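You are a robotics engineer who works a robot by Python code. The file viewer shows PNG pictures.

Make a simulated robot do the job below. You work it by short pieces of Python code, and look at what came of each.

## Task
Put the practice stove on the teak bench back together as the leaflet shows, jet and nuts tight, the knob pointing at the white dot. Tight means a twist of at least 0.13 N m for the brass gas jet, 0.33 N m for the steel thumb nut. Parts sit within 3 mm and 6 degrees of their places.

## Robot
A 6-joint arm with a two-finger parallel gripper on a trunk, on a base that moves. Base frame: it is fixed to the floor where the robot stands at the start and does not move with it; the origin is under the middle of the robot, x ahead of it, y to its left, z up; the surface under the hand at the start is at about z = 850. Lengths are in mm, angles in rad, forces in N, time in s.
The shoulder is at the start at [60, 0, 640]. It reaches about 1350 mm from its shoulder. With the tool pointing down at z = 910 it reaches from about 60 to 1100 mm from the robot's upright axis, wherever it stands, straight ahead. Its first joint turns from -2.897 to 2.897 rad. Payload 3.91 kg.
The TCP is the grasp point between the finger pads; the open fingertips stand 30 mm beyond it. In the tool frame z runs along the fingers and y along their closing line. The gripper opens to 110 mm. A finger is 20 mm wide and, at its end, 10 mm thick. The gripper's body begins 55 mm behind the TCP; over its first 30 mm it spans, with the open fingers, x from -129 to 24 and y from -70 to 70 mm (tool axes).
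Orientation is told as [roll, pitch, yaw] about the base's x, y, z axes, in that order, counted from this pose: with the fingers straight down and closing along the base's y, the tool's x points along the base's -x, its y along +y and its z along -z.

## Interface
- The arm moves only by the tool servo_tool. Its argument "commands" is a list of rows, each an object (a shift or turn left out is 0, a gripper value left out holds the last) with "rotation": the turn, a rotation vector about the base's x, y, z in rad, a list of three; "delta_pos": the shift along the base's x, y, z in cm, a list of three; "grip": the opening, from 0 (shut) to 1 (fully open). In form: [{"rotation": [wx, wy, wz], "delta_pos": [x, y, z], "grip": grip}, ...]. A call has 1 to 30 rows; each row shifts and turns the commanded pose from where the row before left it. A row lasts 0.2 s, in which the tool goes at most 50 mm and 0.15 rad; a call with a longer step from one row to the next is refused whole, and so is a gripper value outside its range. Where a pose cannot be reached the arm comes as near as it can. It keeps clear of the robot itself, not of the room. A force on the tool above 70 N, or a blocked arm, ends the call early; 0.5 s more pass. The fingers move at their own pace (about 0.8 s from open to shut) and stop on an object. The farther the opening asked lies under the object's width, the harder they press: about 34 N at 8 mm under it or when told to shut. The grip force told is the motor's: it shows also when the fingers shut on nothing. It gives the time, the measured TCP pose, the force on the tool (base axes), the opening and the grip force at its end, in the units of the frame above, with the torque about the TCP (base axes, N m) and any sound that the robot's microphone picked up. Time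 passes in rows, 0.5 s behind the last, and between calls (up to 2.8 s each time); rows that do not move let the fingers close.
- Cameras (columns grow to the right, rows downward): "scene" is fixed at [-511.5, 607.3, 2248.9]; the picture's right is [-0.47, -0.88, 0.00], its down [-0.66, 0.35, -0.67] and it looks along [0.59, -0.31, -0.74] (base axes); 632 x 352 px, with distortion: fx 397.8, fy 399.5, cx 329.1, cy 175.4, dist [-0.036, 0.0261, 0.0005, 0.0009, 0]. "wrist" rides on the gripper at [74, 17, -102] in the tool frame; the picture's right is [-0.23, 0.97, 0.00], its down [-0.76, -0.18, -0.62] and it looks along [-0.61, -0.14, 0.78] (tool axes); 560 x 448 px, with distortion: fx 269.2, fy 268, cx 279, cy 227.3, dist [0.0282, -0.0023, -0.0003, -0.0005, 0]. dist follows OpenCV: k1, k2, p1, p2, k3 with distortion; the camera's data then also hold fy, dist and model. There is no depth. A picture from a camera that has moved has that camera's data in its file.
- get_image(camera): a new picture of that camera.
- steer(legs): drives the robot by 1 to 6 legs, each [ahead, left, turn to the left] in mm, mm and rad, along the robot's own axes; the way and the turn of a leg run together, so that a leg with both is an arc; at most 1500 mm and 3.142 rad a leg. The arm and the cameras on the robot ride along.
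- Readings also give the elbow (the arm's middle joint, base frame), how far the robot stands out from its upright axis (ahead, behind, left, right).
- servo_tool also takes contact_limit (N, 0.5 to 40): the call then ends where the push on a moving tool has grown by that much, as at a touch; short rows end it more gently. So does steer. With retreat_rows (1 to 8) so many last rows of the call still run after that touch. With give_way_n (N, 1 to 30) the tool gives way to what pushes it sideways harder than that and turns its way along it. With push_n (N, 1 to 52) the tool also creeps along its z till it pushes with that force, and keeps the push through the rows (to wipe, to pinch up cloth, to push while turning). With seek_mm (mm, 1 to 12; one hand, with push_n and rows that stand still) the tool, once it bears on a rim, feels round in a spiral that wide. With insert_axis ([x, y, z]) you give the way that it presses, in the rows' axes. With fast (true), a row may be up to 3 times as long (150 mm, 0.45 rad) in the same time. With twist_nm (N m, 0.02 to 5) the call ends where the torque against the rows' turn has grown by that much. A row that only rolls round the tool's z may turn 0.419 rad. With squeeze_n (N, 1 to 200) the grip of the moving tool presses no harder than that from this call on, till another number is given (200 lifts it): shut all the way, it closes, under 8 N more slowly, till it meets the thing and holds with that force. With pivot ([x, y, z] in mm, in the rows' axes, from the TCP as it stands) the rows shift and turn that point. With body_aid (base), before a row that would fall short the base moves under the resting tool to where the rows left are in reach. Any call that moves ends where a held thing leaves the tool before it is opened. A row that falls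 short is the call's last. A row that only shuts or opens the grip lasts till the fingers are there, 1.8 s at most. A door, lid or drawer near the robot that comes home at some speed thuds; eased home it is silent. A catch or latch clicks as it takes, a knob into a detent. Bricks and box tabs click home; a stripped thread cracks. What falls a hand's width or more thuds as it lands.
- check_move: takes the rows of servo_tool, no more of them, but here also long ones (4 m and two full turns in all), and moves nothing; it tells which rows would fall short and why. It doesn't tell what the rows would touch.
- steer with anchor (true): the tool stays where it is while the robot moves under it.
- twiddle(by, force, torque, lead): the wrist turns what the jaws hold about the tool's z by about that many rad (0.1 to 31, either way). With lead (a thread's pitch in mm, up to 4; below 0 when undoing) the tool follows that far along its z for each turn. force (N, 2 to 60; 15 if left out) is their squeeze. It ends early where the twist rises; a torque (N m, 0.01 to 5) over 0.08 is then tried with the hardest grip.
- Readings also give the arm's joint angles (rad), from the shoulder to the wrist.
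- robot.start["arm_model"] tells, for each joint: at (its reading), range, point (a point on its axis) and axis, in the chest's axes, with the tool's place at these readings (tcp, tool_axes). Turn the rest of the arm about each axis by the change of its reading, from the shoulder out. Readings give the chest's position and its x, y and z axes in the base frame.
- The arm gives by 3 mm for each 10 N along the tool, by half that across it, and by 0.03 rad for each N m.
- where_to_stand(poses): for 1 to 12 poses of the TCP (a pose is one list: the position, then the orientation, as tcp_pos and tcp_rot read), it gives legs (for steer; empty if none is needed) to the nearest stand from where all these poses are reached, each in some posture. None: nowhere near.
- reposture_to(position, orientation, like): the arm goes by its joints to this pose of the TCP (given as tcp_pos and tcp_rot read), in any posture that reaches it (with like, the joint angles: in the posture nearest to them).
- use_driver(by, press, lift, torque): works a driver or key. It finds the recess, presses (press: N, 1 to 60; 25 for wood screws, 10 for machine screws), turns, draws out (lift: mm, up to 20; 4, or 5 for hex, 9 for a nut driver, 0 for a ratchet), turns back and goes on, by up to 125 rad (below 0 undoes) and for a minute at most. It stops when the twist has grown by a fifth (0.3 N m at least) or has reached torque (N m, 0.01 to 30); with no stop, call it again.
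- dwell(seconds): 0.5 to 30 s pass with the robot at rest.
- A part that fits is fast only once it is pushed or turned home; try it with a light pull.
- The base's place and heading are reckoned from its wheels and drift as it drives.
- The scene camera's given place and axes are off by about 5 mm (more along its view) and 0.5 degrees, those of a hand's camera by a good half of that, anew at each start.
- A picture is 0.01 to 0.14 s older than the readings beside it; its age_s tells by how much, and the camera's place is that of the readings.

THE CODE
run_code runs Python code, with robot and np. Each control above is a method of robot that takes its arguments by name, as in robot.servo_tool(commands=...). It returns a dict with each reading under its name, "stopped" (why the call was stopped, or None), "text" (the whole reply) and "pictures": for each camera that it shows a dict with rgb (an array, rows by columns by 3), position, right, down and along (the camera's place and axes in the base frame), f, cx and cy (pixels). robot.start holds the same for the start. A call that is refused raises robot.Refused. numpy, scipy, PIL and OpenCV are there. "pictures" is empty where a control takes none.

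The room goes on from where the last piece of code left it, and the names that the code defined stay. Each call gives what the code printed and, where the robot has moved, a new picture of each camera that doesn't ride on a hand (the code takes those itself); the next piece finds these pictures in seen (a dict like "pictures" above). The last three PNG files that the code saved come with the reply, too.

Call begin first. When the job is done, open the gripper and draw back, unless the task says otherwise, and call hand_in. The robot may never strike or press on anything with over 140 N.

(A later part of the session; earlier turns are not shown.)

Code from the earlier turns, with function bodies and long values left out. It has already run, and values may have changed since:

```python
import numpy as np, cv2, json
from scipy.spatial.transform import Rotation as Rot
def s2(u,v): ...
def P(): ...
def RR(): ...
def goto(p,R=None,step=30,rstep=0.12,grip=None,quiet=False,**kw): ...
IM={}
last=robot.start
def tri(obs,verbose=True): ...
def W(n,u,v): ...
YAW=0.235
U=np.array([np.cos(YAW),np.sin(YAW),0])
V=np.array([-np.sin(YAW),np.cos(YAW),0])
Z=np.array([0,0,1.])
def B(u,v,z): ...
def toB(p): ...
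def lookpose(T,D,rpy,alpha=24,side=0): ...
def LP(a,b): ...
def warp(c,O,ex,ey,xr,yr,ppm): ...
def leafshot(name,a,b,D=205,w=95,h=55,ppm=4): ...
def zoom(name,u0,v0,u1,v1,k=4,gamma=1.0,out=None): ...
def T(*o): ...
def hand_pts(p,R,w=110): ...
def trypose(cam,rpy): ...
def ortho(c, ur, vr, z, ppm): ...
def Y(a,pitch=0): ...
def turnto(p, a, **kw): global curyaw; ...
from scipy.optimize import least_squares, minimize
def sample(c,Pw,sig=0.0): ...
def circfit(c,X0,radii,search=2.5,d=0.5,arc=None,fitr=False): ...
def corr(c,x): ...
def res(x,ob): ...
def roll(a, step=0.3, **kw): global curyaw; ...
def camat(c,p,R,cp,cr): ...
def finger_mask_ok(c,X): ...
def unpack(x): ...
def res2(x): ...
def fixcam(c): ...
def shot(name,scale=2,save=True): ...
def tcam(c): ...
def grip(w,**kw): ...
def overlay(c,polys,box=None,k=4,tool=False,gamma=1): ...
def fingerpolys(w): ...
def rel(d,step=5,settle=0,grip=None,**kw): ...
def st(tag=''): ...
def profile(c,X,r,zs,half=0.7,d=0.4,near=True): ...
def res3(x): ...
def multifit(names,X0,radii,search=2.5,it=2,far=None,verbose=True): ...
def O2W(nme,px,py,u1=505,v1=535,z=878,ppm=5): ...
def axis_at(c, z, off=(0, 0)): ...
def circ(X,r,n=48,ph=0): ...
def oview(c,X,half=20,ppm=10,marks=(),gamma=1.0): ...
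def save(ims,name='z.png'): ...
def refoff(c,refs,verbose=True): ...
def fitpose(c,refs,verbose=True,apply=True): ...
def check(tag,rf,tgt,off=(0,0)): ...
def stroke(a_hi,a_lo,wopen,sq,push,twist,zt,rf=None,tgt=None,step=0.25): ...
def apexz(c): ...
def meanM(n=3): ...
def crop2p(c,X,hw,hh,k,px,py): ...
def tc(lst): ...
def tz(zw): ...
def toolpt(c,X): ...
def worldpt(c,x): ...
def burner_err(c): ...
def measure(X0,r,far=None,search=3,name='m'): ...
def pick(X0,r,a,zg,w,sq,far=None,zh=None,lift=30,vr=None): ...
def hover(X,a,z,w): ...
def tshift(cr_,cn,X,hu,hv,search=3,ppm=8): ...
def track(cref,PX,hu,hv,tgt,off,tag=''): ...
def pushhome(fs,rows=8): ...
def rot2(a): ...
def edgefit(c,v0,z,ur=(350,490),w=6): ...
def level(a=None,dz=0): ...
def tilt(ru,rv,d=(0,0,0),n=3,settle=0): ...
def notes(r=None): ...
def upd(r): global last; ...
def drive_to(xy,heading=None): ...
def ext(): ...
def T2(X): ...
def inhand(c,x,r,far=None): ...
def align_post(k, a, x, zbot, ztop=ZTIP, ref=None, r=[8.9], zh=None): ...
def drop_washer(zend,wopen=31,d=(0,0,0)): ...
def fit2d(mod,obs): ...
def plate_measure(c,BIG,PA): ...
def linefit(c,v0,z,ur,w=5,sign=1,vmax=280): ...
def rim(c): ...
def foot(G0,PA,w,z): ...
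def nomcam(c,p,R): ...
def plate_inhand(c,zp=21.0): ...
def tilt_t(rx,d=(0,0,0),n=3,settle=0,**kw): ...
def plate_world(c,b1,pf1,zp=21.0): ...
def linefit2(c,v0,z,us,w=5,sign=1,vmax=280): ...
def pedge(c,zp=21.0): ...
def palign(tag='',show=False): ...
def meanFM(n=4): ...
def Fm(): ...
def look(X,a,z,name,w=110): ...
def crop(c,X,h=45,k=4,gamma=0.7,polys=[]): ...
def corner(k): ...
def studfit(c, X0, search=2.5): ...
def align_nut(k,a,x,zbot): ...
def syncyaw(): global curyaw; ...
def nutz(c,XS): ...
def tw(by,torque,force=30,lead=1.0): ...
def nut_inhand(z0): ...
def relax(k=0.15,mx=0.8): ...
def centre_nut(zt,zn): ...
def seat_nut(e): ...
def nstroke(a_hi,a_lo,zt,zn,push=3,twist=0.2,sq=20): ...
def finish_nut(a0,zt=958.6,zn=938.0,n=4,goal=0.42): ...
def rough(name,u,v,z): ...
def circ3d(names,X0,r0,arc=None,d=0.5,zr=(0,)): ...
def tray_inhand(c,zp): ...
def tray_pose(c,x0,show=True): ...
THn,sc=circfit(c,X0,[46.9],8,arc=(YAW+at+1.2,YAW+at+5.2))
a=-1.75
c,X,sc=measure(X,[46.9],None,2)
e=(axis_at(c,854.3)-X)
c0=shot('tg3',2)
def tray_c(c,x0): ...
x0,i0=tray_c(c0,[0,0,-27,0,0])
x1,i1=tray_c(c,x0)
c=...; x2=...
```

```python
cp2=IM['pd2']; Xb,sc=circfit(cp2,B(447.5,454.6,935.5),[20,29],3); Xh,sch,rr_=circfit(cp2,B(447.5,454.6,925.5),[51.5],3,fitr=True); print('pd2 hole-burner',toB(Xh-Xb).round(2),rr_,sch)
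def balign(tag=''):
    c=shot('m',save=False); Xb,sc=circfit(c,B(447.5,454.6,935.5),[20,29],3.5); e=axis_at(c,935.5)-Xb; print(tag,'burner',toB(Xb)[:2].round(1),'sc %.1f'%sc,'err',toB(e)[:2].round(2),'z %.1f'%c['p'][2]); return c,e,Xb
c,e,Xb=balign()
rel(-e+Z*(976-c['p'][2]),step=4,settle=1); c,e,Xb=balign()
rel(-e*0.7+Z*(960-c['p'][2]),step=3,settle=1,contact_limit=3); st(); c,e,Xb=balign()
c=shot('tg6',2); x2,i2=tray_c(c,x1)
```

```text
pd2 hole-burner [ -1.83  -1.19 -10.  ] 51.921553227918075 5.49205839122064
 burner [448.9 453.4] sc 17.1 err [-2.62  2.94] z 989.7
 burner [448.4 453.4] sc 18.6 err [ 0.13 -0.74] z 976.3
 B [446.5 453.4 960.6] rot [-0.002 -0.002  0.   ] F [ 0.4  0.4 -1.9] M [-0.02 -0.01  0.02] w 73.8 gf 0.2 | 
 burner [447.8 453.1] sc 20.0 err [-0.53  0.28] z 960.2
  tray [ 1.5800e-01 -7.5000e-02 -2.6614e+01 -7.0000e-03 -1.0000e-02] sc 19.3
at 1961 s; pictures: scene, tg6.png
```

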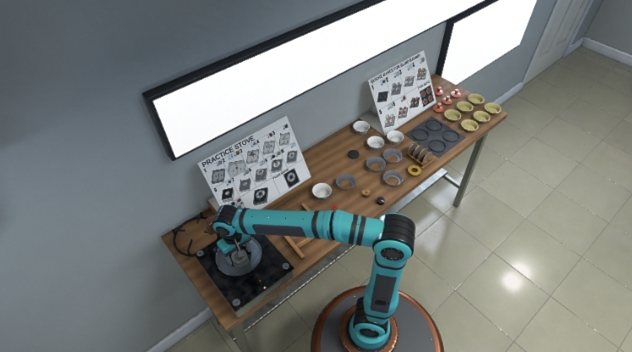

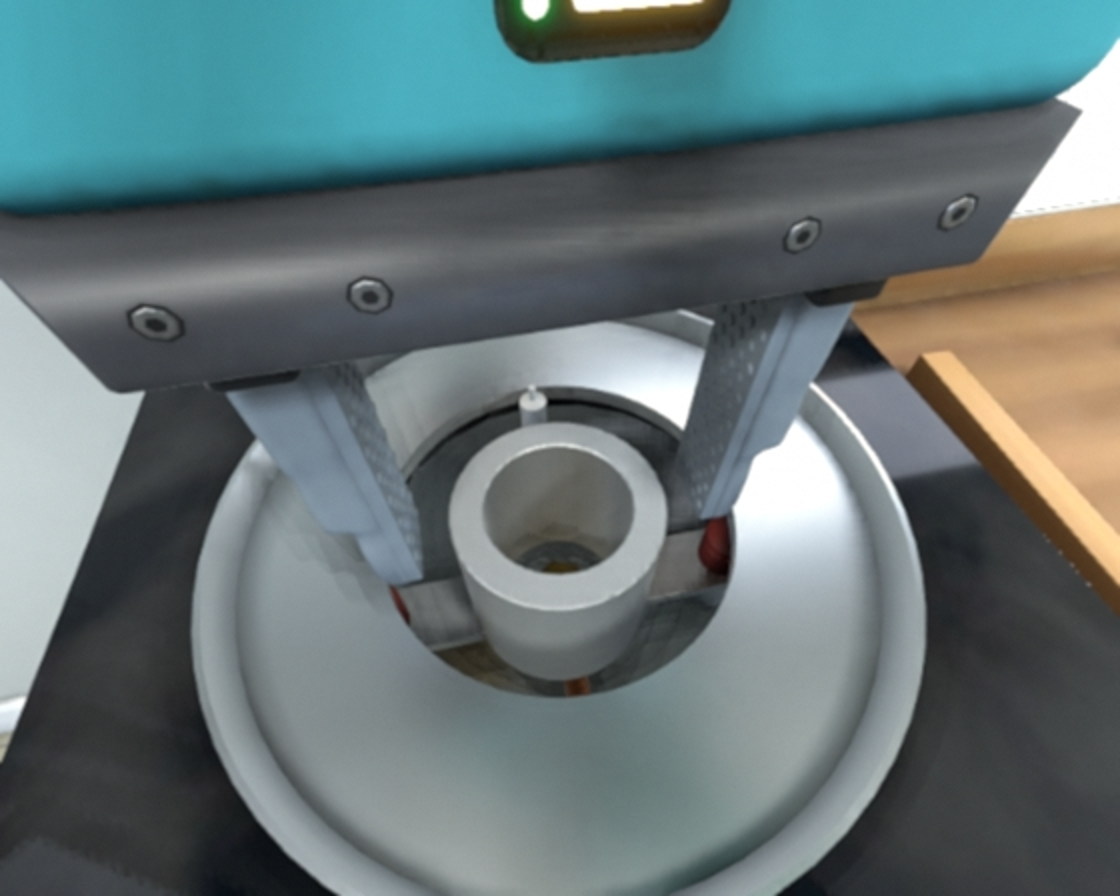

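```python
rel(V*-0.5+Z*-10,step=1,contact_limit=3); st('touch'); c,e,Xb=balign()
rel(Z*-0.8,settle=2); st(); c,e,Xb=balign(); x2,i2=tray_c(c,x1); save([i2])
```

```text
touch B [448.8 454.4 956.7] rot [ 0.004 -0.006 -0.001] F [-0.3 -0.5  0.5] M [ 0.07  0.03 -0.01] w 73.8 gf 0.0 | stopped in row 7: the force on the tool changed by as much as was aske
 burner [448.5 453.5] sc 18.9 err [0.1  0.72] z 957.6
 B [448.3 453.9 955.8] rot [ 0.004 -0.006 -0.001] F [-1.  -0.7  0.3] M [0.11 0.   0.04] w 73.8 gf 0.0 | 
 burner [448.5 453.3] sc 19.5 err [-0.35  0.55] z 957.1
  tray [ 1.5500e-01 -1.2900e-01 -2.6606e+01 -6.0000e-03 -1.1000e-02] sc 18.9
at 1963 s; pictures: scene, z.png
```

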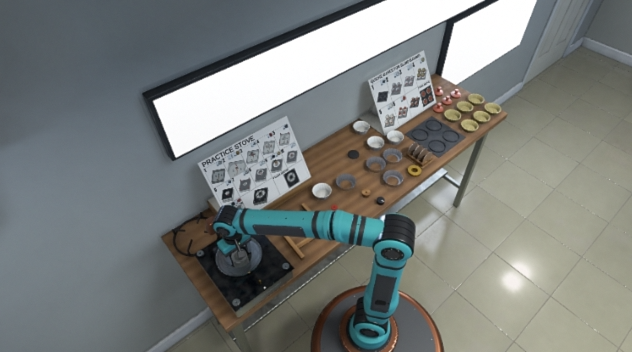

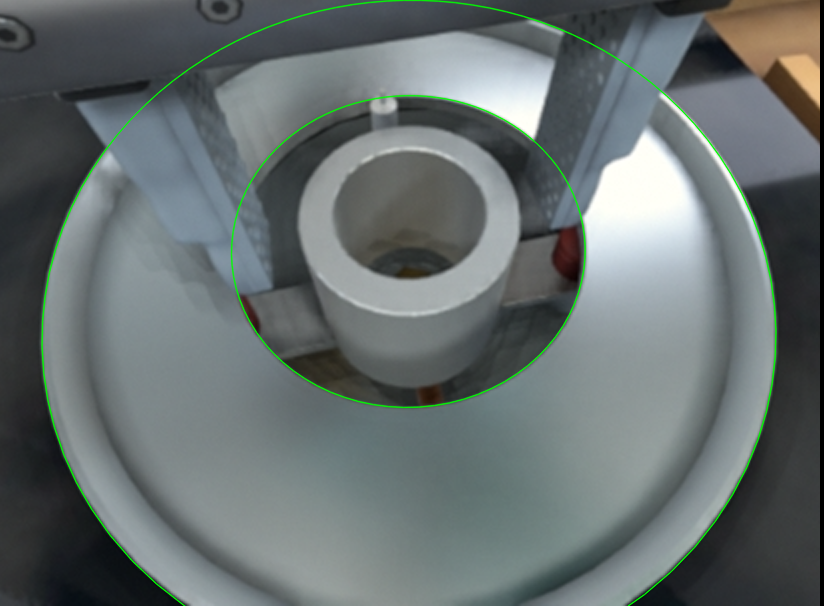

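```python
rel(B(-0.6,-1.3,1.5),settle=2); st(); c,e,Xb=balign()
for i in range(5):
    rel(Z*-1.2,settle=2); c,e,Xb=balign('F %s M %s'%(Fm().round(1),toB(np.array(last['moment'])).round(2)))
    if Fm()[2]>1.5: break
x2,i2=tray_c(c,x1)
```

```text
B [447.1 454.3 957.3] rot [ 0.002 -0.004 -0.001] F [-1.1 -0.4 -1.2] M [0.01 0.01 0.  ] w 73.8 gf 0.1 | 
 burner [448.2 454.3] sc 19.1 err [-0.93 -0.26] z 957.6
F [-0.2  0.2 -1. ] M [-0.01  0.    0.04] burner [448.  453.6] sc 20.0 err [-0.63 -0.35] z 956.7
F [-0.2 -0.4 -1.5] M [0.01 0.02 0.  ] burner [447.7 453.9] sc 20.7 err [-0.3  -0.38] z 954.7
F [-0.2  0.  -2. ] M [ 0.01 -0.02 -0.03] burner [449.4 453.2] sc 18.2 err [-1.3  -0.85] z 955.2
F [-0.2  0.2 -1.3] M [0.08 0.01 0.02] burner [448.1 453.2] sc 19.5 err [-0.45 -0.78] z 953.4
F [-0.4  0.   2.8] M [0.03 0.02 0.02] burner [448.1 453.3] sc 19.9 err [-0.33 -0.78] z 953.3
  tray [ 1.5900e-01 -8.0000e-02 -2.6563e+01 -7.0000e-03 -1.1000e-02] sc 19.2
at 1967 s; pictures: scene
```

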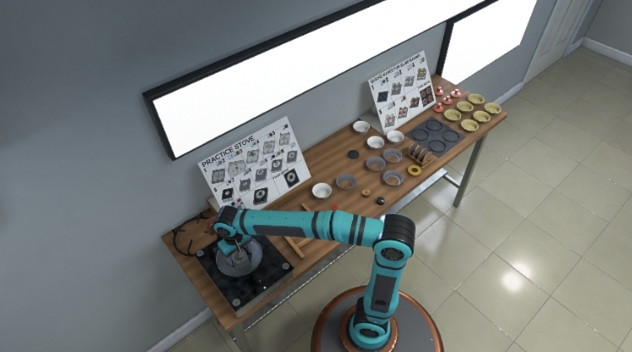

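```python
grip(67); st('rel'); rel(Z*20,step=4,contact_limit=3); st('up')
rel(Z*70,step=15,grip=110); rel([0,0,0]); c=shot('td1',2)
Xb,sc=circfit(c,B(448,453.5,935.5),[20,29],3); Xt,sc=circfit(c,Xb*[1,1,0]+Z*926.8,[46.9],3); Xr,sc=circfit(c,Xb*[1,1,0]+Z*934.6,[86.9],3); print(toB(Xb),toB(Xt-Xb),toB(Xr-Xb))
turnto(B(400,100,1050),0); turnto(B(370,-430,1050),0); rel([0,0,0]); c=shot('r1',2); st()
```

```text
rel B [447.6 453.  951.7] rot [ 0.001 -0.002  0.   ] F [ 0.1 -0.1  0.3] M [-0.04 -0.01 -0.03] w 66.8 gf 0.1 | 
up B [447.1 452.8 972.7] rot [ 0.003 -0.002  0.   ] F [-0.3  0.6  0.5] M [-0.02  0.   -0.01] w 66.8 gf 0.0 | 
[448.72973835 453.08033985 935.5       ] [-0.07944719 -0.89370261 -8.7       ] [ 0.46257316 -0.91985968 -0.9       ]
 B [ 369.5 -429.8 1049.2] rot [ 0.006 -0.001 -0.002] F [-0.6  0.   0.2] M [-0.04 -0.02  0.01] w 109.7 gf 0.0 |
at 1980 s; pictures: scene, td1.png, r1.png
```

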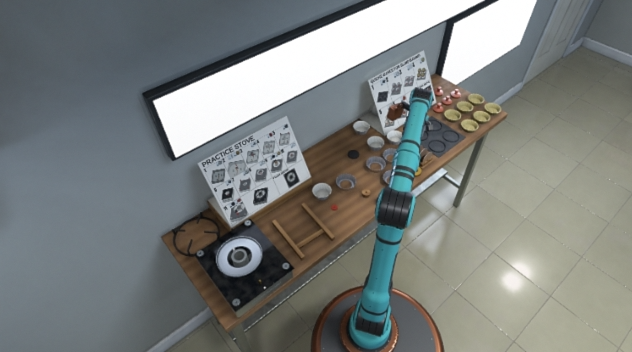

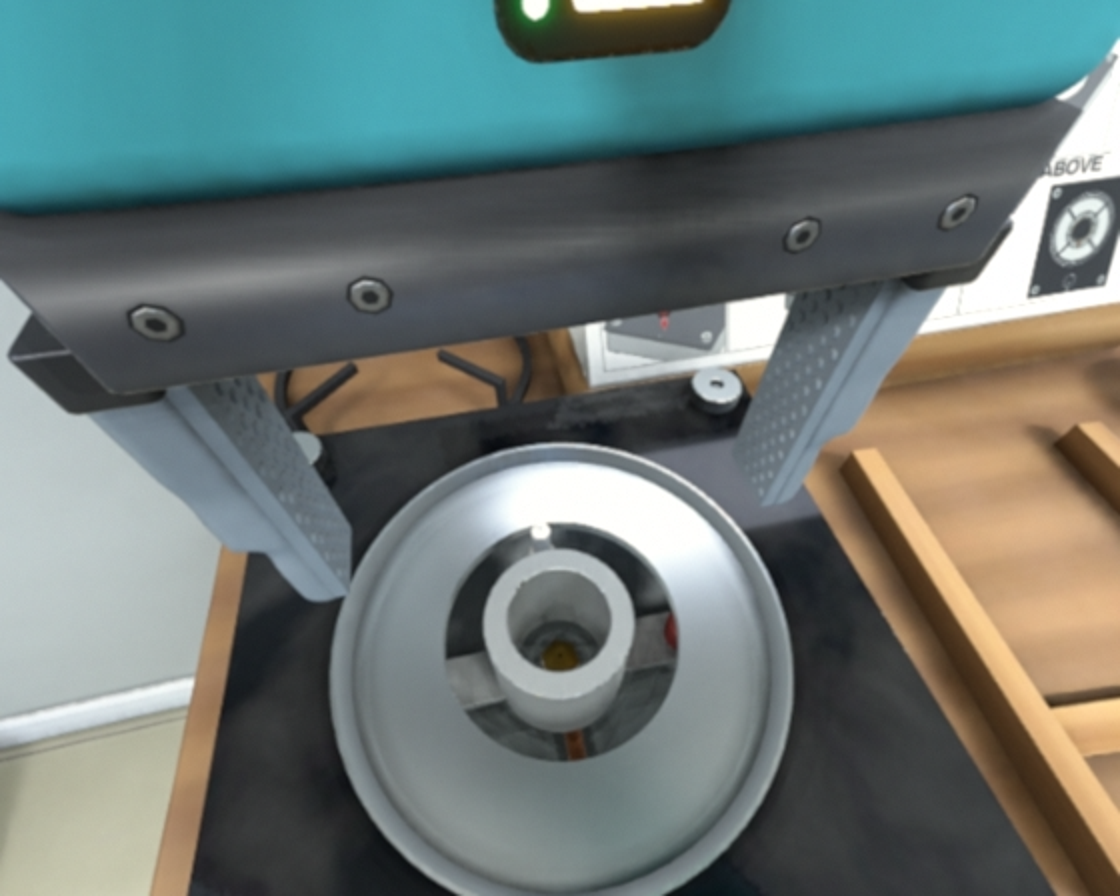

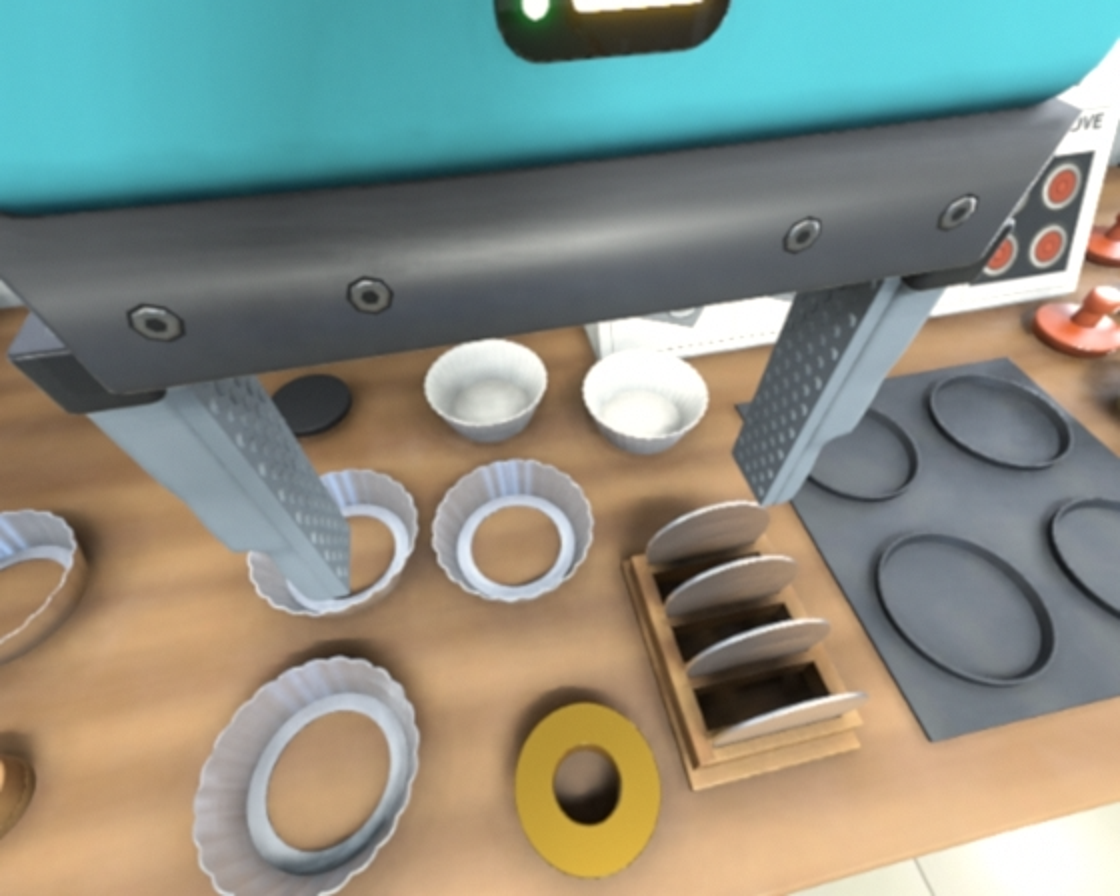

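```python
R0=rough('r1',588,788,866); print(toB(R0))
turnto(B(330,-400,1010),np.pi/2); rel([0,0,0]); c=shot('r2',save=False)
goto(B(330,-500,1000),Y(np.pi/2),quiet=True); rel([0,0,0]); c=shot('r3',save=False)
turnto(B(330,-380,1000),np.pi/2); turnto(B(310,-350,990),-np.pi/2); rel([0,0,0]); c=shot('r4',2)
goto(B(270,-380,960),Y(-np.pi/2),quiet=True,contact_limit=5); rel([0,0,0]); c=shot('r5',2)
save([crop(IM[n],R0,h=90,k=2,gamma=0.9) for n in['r2','r3','r4','r5']])
```

```text
[ 321.03797252 -430.6475874   866.        ]
Traceback (most recent call last):
  File "code191", line 3, in <module>
    turnto(B(330,-400,1010),np.pi/2); rel([0,0,0]); c=shot('r2',save=False)
    ~~~~~~^^^^^^^^^^^^^^^^^^^^^^^^^^
  File "code20", line 9, in turnto
    r=goto(p0+(np.asarray(p)-p0)*i/n,Y(a0+(a-a0)*i/n),rstep=0.14,quiet=True,**kw)
  File "code3", line 23, in goto
    rows=mkrows(P(),RR(),p,Rb,step,rstep,grip)
  File "code3", line 13, in mkrows
    rv=Rot.from_matrix(Rb@Ra.T).as_rotvec()
       ~~~~~~~~~~~~~~~^^^^^^^^^
ValueError: Expected `matrix` to have shape (3, 3) or (N, 3, 3), got ()
at 1980 s; pictures: none, as the robot has not moved
```

```python
RG0=R0.copy(); R0=np.diag([-1.,1,-1])
assert np.abs(RR()-IM['r1']['R']).max()<1e-6
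turnto(B(330,-400,1010),np.pi/2); rel([0,0,0]); c=shot('r2',save=False)
goto(B(330,-480,1005),Y(np.pi/2),quiet=True); rel([0,0,0]); c=shot('r3',save=False)
turnto(B(330,-380,1010),np.pi/2); turnto(B(310,-350,1000),-np.pi/2); rel([0,0,0]); c=shot('r4',2)
save([crop(IM[n],RG0,h=90,k=2,gamma=0.9) for n in['r1','r2','r3','r4']])
```

```text
at 1992 s; pictures: scene, r4.png, z.png
```

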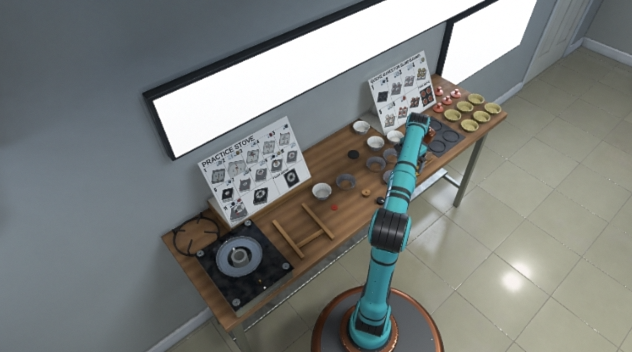

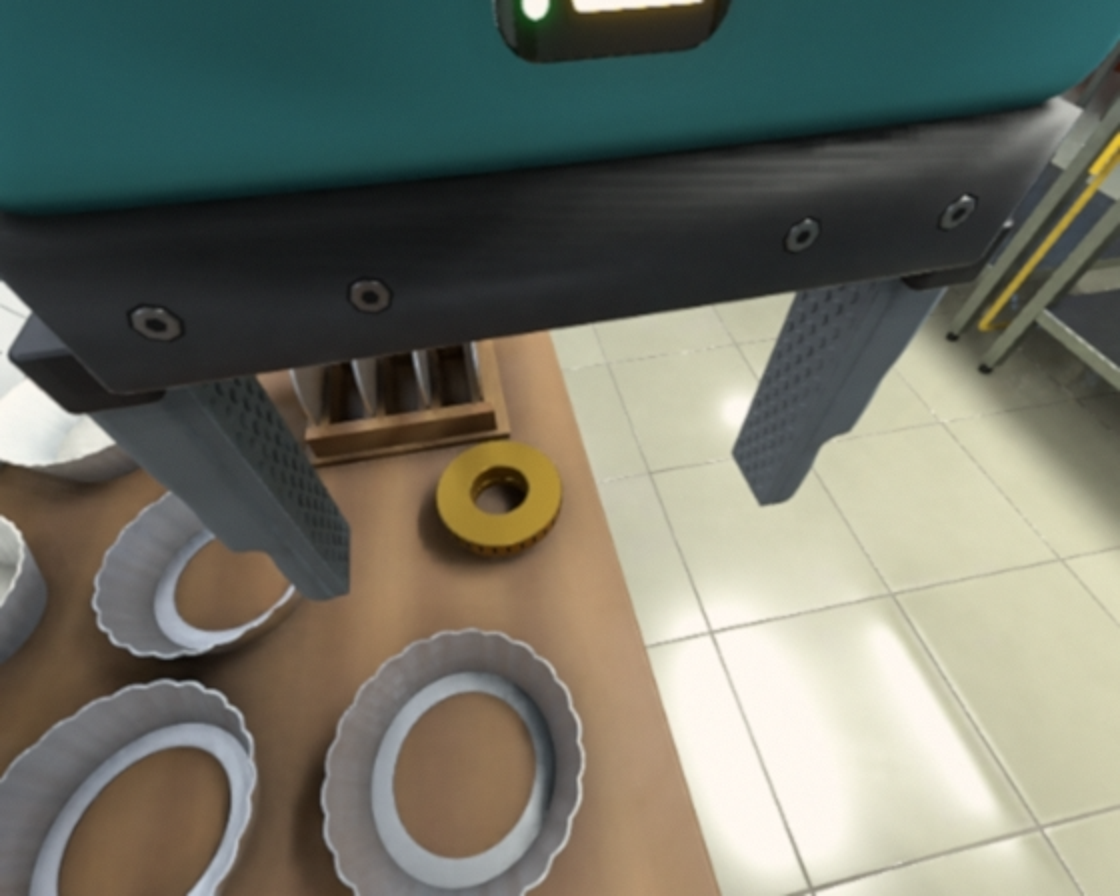

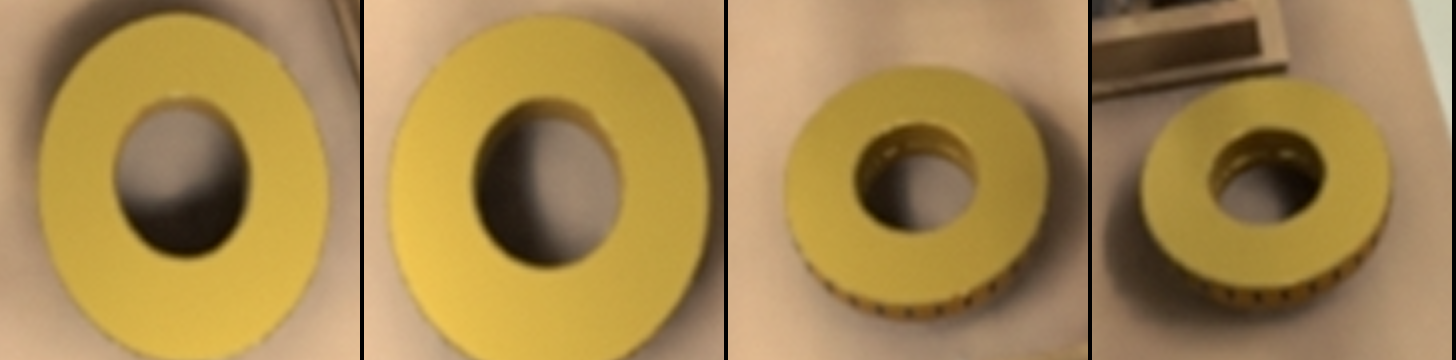

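```python
X1,sc,r=circfit(IM['r2'],RG0,[32],5,fitr=True); print(toB(X1),sc,r)
RGo,ro=circ3d(['r1','r2','r3','r4'],X1,r,zr=(-2,0,3,6)); RGi,ri=circ3d(['r1','r2','r3','r4'],RGo,15,zr=(-2,0,2))
c=IM['r4']; i1=overlay(c,[circ(RGo,ro),circ(RGo-Z*8,ro),circ(RGi,ri)],(410,420,590,590),8)
print(list(IM.keys()))
save([i1,overlay(c,[],(410,420,590,590),8,gamma=0.6)])
```

```text
[ 321.77751135 -429.63263998  866.        ] 6.469283159416447 32.09093772651441
[ 322.15 -430.7   869.92] r 31.57 sc 5.6
[ 322.1  -430.92  869.62] r 14.76 sc 7.2
['o1', 'o2', 'o3', 'L0', 'L1', 'L2', 'La335', 'La210', 'La90', 'Lb90', 'Lb210', 'Lb335', 'Lc335', 'Lc190', 'Lc70', 'p1', 'p2', 'p3', 'q1', 'q2', 'q3', 'q4', 'q5', 'q6', 'q7', 'q8', 'g1', 'g2', 'g3', 'g4', 'c0', 'c1', 'c2', 'c3', 'c4', 'c5', 'c6', 'c7', 'c8', 'c9', 'c10', 't', 'r915_0', 'r915_1', 'r915_2', 'r915_3', 'r915_4', 'r915_5', 'r915_6', 'r915_7', 'r915_8', 'r1040_0', 'r1040_1', 'r1040_2', 'r1040_3', 'r1040_4', 'r1040_5', 'r1040_6', 'r1040_7', 'r1040_8', 'f110', 'f40', 'f0', 'n1', 'h0', 'h1', 'h2', 'h3', 'h4', 'j1', 'j2', 'j3', 'j4', 'j5', 'j6', 'j7', 'j8', 'k', 'k2', 'k3', 'k4', 'k5', 'i0', 'i1', 'i2', 'i3', 'i5', 'i6', 'i7', 'i8', 's1', 's2', 's3', 'b1', 'b2', 'b3', 'b4', 'b5', 'b6', 'b7', 'b8', 'b9', 'b10', 'b11', 'm', 'k1', 'e0', 'PFR0', 'PFR1', 'PFR2', 'PFL0', 'PFL1', 'PFL2', 'PBL0', 'PBL1', 'PBL2', 'PBR0', 'PBR1', 'PBR2', 'T0', 'T1', 'T2', 'T3', 'T4', 'T5', 'T6', 'U1', 'U2', 'U3', 'U4', 'U5', 'V0', 'V1', 'V2', 'V3', 'V4', 'V5', 'V6', 'V7', 'W0', 'W1', 'X0', 'X1', 'X2', 'Y0', 'Y1', 'Y2', 'Y3', 'Y4', 'Y5', 'Y6', 'Y7', 'Y8', 'Y9', 'Z0', 'Z1', 'Z2', 'NBR1', 'NBL1', 'NFL1', 'NFR1', 'NFR0', 'NFL0', 'NBL0', 'NBR0', 'X3', 'X4', 'T7', 'T8', 'T9', 'T10', 'T11', 'T12', 'X5', 'A1', 'A2', 'A3', 'A4', 'A5', 'ov1', 'pr1', 'pr2', 'pl1', 'pr3', 'pl2',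 'pl3', 'pg0', 'pg1', 'pg2', 'pg3', 'pg4', 'pd1', 'pd2', 'FR+0', 'FR+2', 'BR+2', 'BL-2', 'FL-2', 'FL+0', 'n2', 'nh', 'refFR', 'm0', 'm1', 'refBL', 'n3', 'refFL', 'n4', 'refBR', 'br1', 't1', 't2', 't3', 'tg0', 'tg1', 'tg2', 't5', 'tg3', 'tg4', 'tg5', 'tg6', 'td1', 'r1', 'r2', 'r3', 'r4']
at 1992 s; pictures: z.png
```

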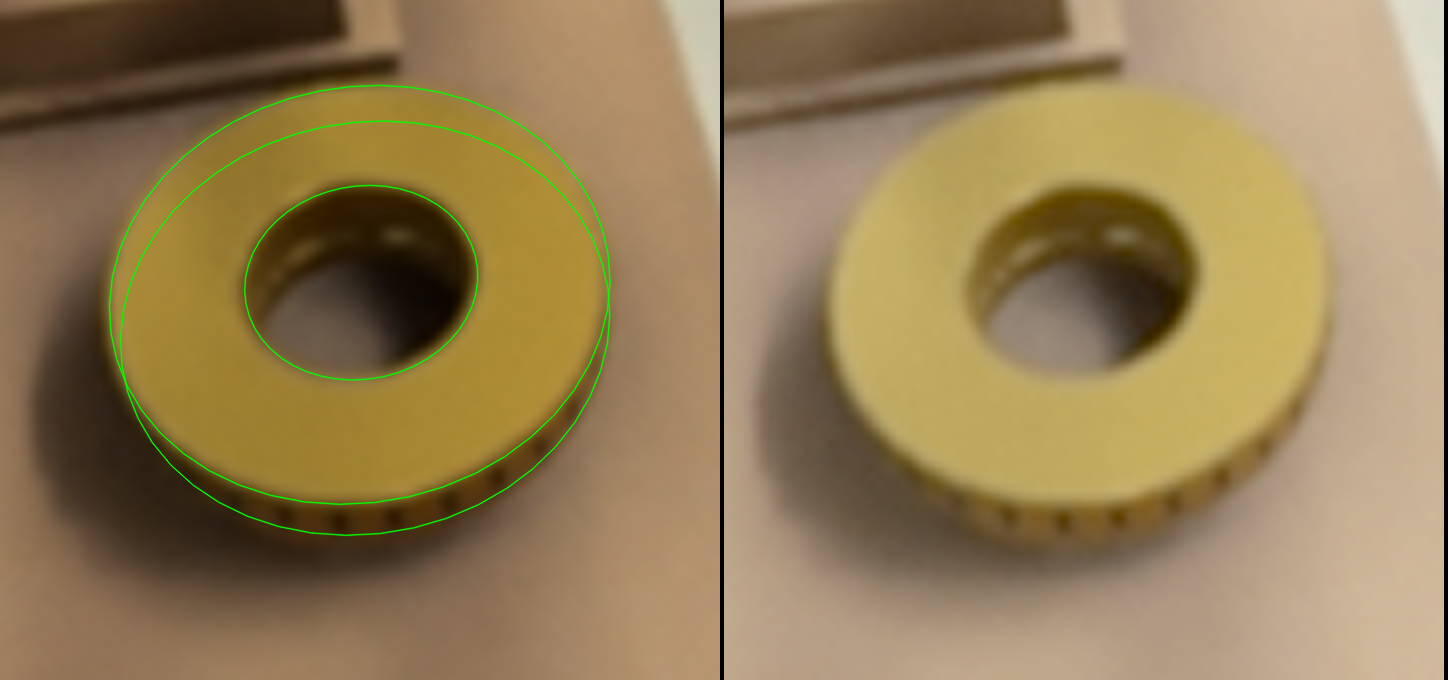

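```python
def big(n,k=1.6): return cv2.resize(np.ascontiguousarray(np.rot90(IM[n]['rgb'],2)),None,fx=k,fy=k,interpolation=cv2.INTER_CUBIC)
save([big('Lc335',1.7),big('Lc190',1.7)],'z.png'); save([big('Lc70',1.7),big('Lb90',1.7)],'z2.png'); save([big('Lb335',1.7),big('Lb210',1.7)],'z3.png')
```

```text
at 1992 s; pictures: z.png, z2.png, z3.png
```

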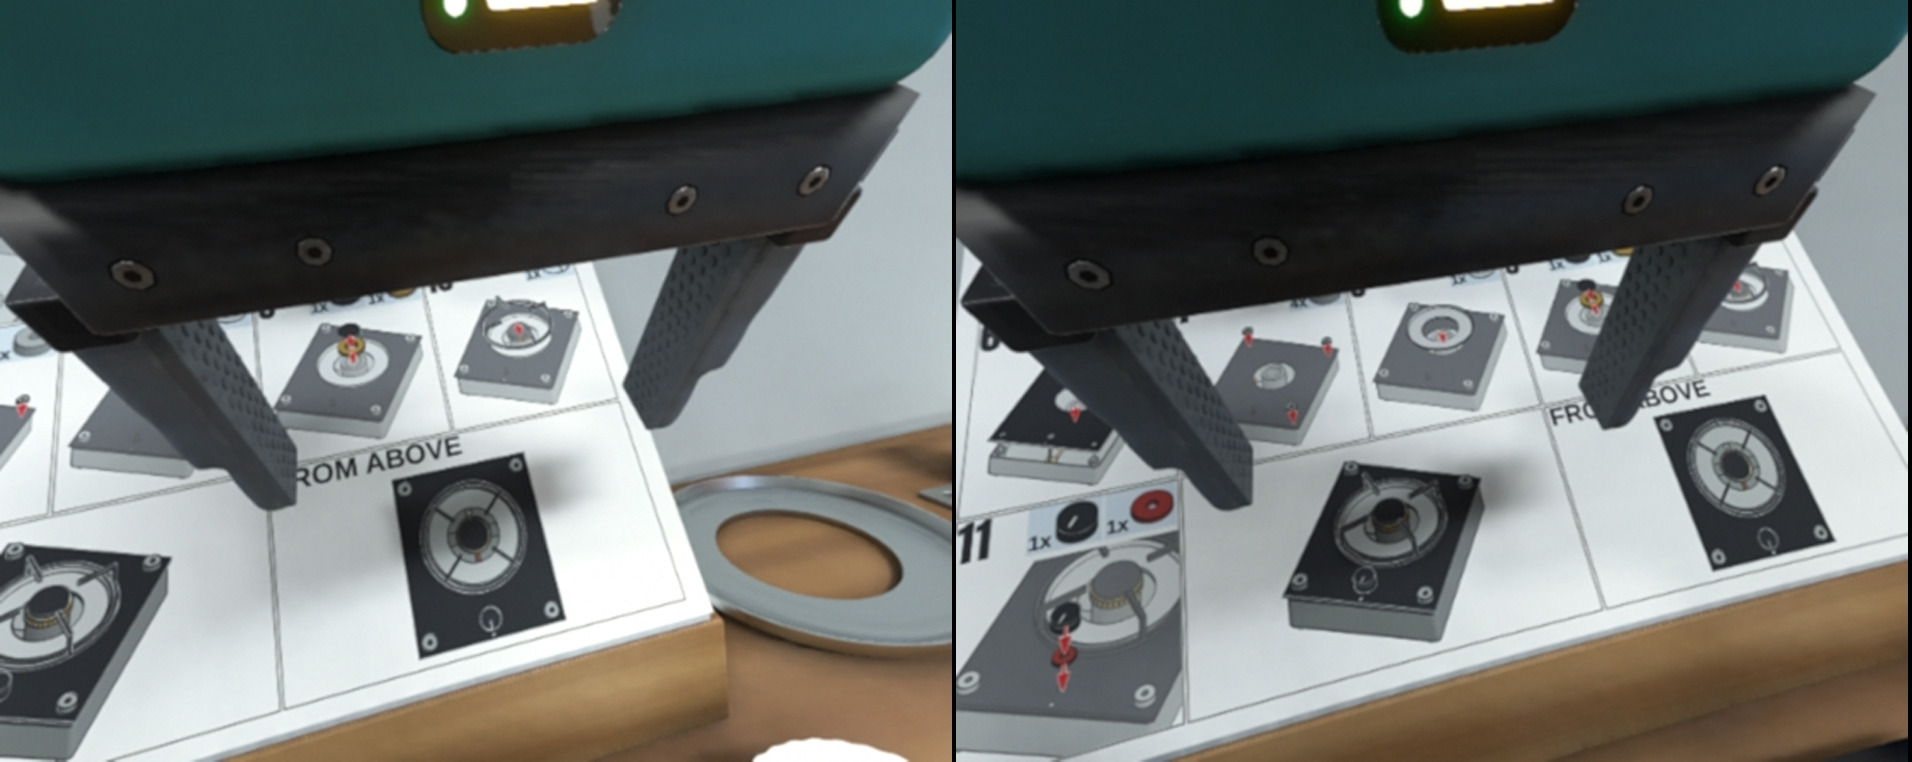

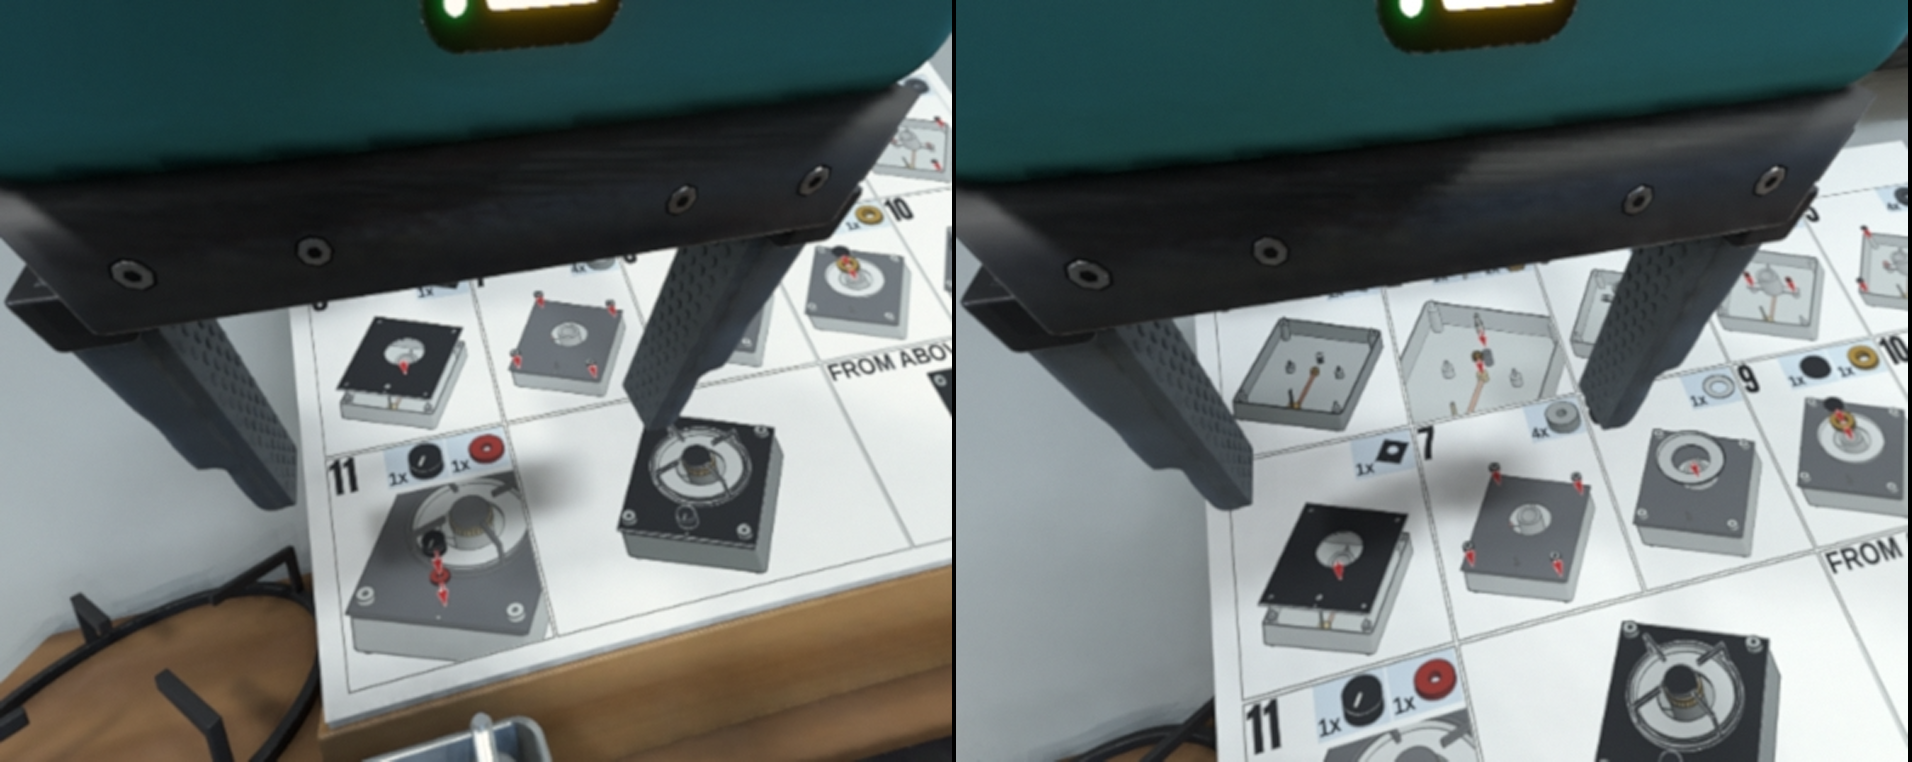

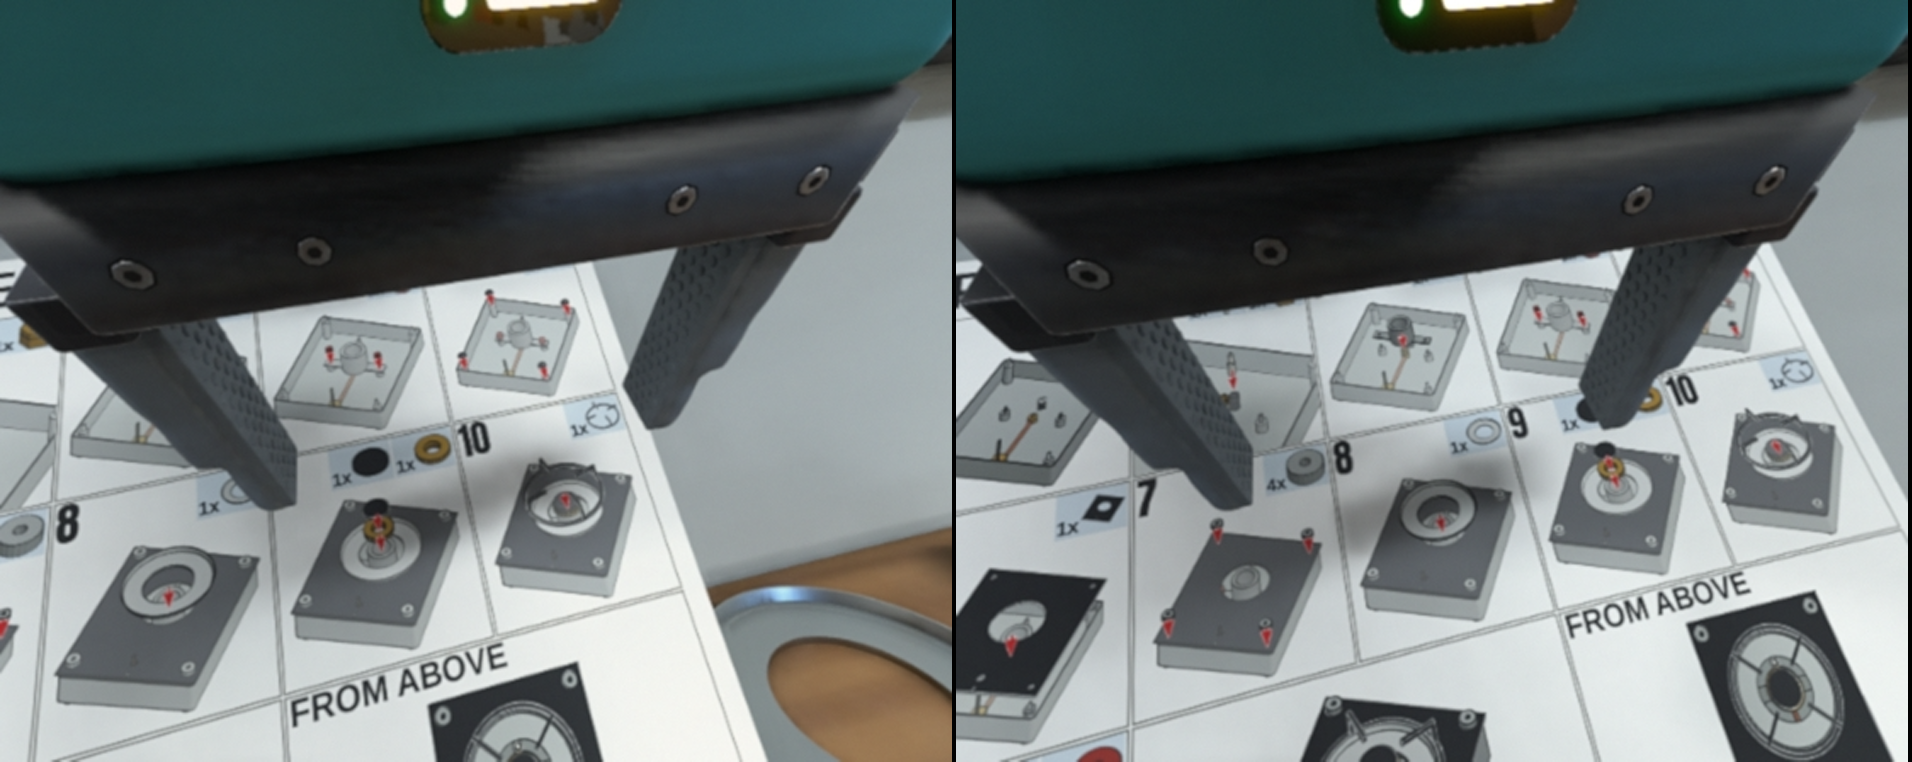

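```python
turnto(B(330,-390,1010),np.pi/2,grip=78/110)
RG=0.5*(RGo+RGi)
xr,z0=pick(RG,[14.9,31.8],np.pi/2,888,78,15,zh=925,vr=36)
```

```text
hover err [ 1.9  -0.34] sc 13.5
low err [-0.8   0.31] sc 14.1
at B [ 321.9 -431.4  887.5] rot [0.003 0.    1.57 ] F [ 0.2 -0.4 -0.5] M [ 0.    0.   -0.01] w 77.8 gf 0.0 | 
grip B [ 321.7 -431.6  887.2] rot [ 4.000e-03 -1.000e-03  1.569e+00] F [0.2 1.2 1.9] M [-0.03 -0.02  0.01] w 63.4 gf 13.9 | 
in hand [ 0.72 -0.   17.27] z 887.04
lift B [ 323.  -432.9  917.9] rot [ 4.000e-03 -1.000e-03  1.569e+00] F [-0.1  0.1 -2. ] M [-0.04 -0.02  0.02] w 63.4 gf 14.2 | 
in hand [ 0.76  0.28 17.27] sc 10.8
at 2007 s; pictures: scene, z.png
```

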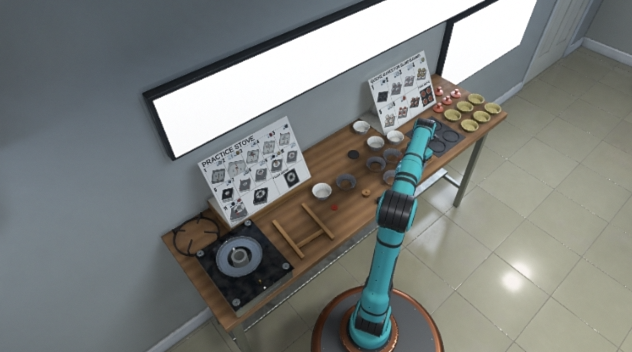

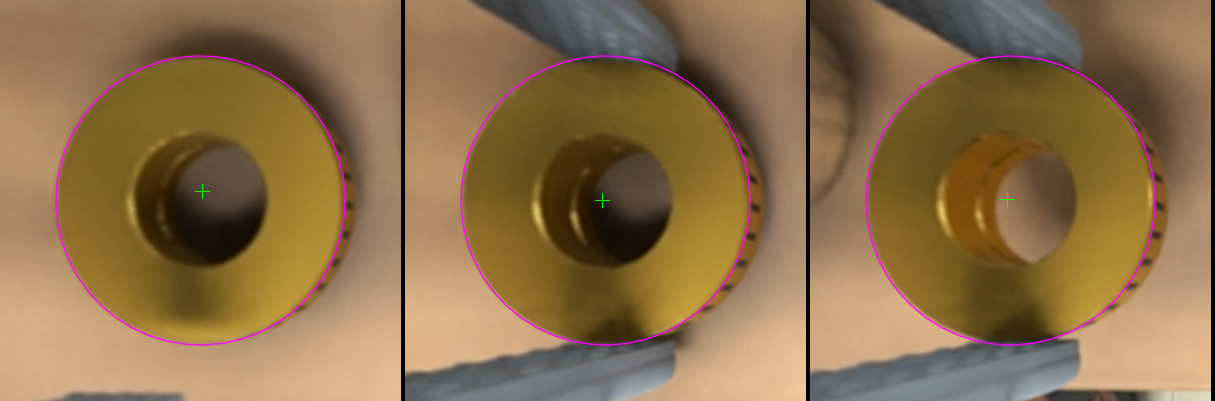

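```python
zb=z0-850.2; xr=np.array([0.75,0.1,17.3])
goto(P()*[1,1,0]+Z*1020,Y(np.pi/2),step=20,quiet=True)
turnto(B(400,0,1030),0.8); turnto(B(470,453.5,1030),0); rel([0,0,0]); c=shot('rb0',2)
ARC=(YAW+1.3,YAW+5.0)
Xb,sc=circfit(c,B(448.3,453.3,935.5),[20,29],3,arc=(YAW+1.6,YAW+4.7)); Xr,scr=circfit(c,B(448.5,452.5,934.6),[86.9],3,arc=ARC); DRB=(Xb-Xr)*[1,1,0]; print(toB(Xb),sc,toB(DRB),scr)
def ralign(x,zref=935.5,tag=''):
    c=shot('m',save=False); Xr,sc=circfit(c,B(448.5,452.5,934.6),[86.9],3.5,arc=ARC); Xb=Xr*[1,1,0]+DRB+Z*zref; e=axis_at(c,zref,x[:2])-Xb; print(tag,'burner',toB(Xb)[:2].round(1),'sc %.1f'%sc,'err',toB(e)[:2].round(2),'z %.1f'%c['p'][2]); return c,e,Xr
goto(Xb*[1,1,0]+Z*(935.5+zb+15),Y(0),step=10,quiet=True); rel([0,0,0]); c,e,Xr=ralign(xr)
rel(-e*0.8+Z*(935.5+zb+4-c['p'][2]),step=3,settle=1); c,e,Xr=ralign(xr)
save([overlay(c,[circ(Xr,86.9,90)],(150,290,970,896),2)])
```

```text
[447.69212261 453.89566554 935.5       ] 19.929320055117913 [-1.23488048  0.89618559  0.        ] 7.070308422459692
 burner [446.2 454.2] sc 10.2 err [-0.2  -1.06] z 988.0
 burner [447.  453.7] sc 10.6 err [-0.12  0.23] z 976.6
at 2021 s; pictures: scene, rb0.png, z.png
```

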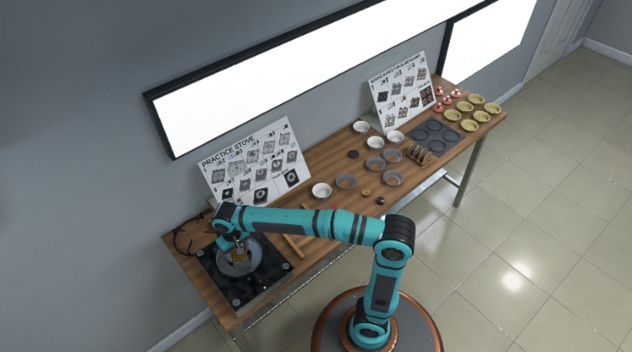

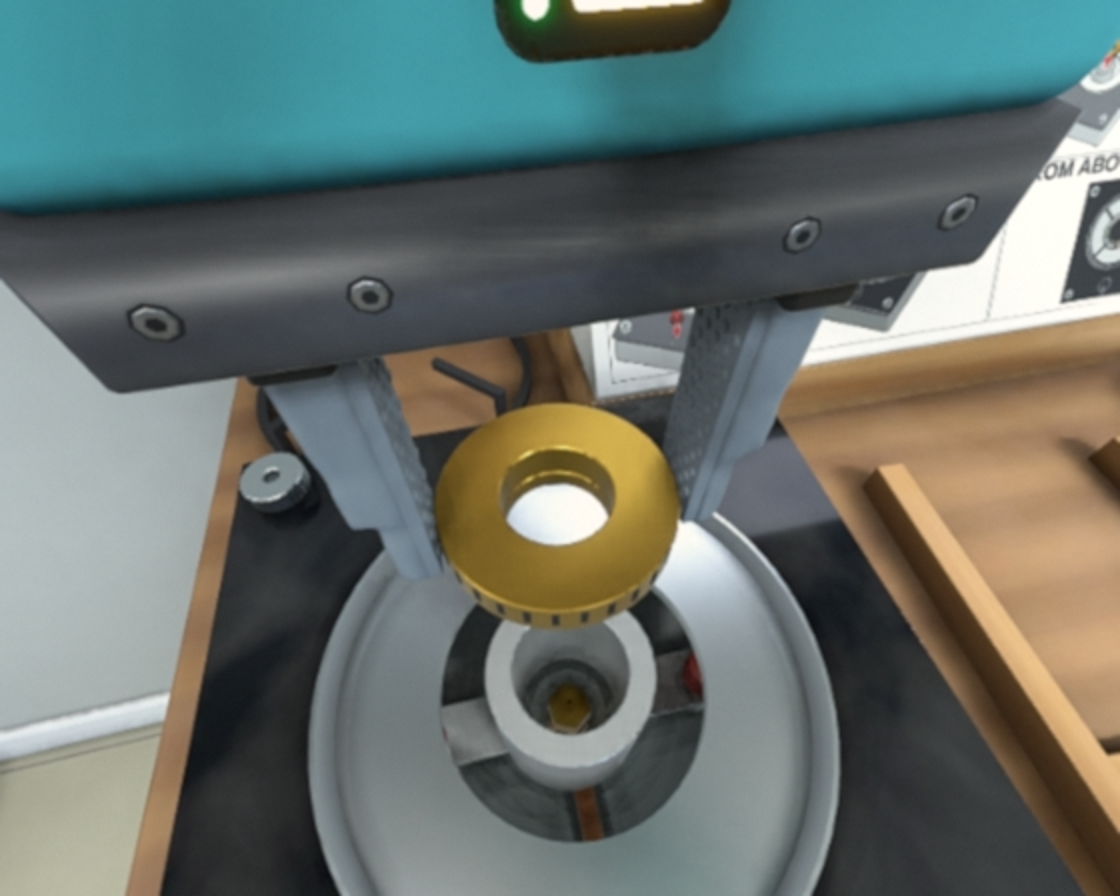

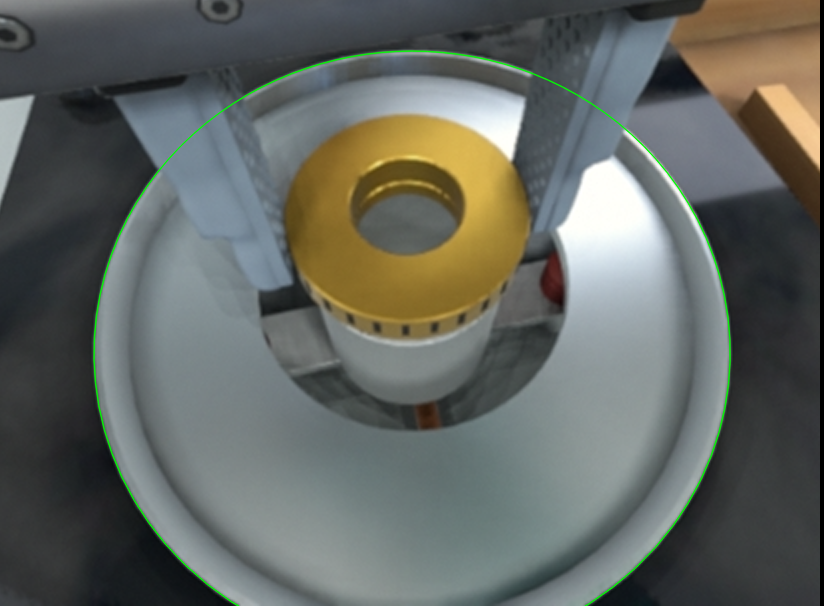

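```python
DRB=B(-0.85,0.9,0)
rel(U*0.4+Z*-3,step=1.5,settle=1,contact_limit=3); c,e,Xr=ralign(xr)
for i in range(9):
    rel(Z*-1.8,step=0.9,settle=2); c,e,Xr=ralign(xr,tag='F %s M %s'%(Fm().round(1),toB(np.array(last['moment'])).round(2)))
    if Fm()[2]>0.8 or np.linalg.norm(Fm()[:2])>3.5: break
print('depth',935.5+zb-c['p'][2])
save([overlay(c,[],(350,350,770,700),4)])
```

```text
burner [447.3 453.3] sc 10.6 err [-0.1   0.36] z 975.1
F [-0.4  1.2  0.1] M [ 0.05 -0.01  0.01] burner [447.2 452.8] sc 9.5 err [-0.15  0.11] z 975.0
F [-3.   0.5  1. ] M [0.04 0.05 0.  ] burner [448. 454.] sc 11.1 err [-0.79  0.36] z 973.3
depth -0.9341774655422341
at 2024 s; pictures: scene, z.png
```

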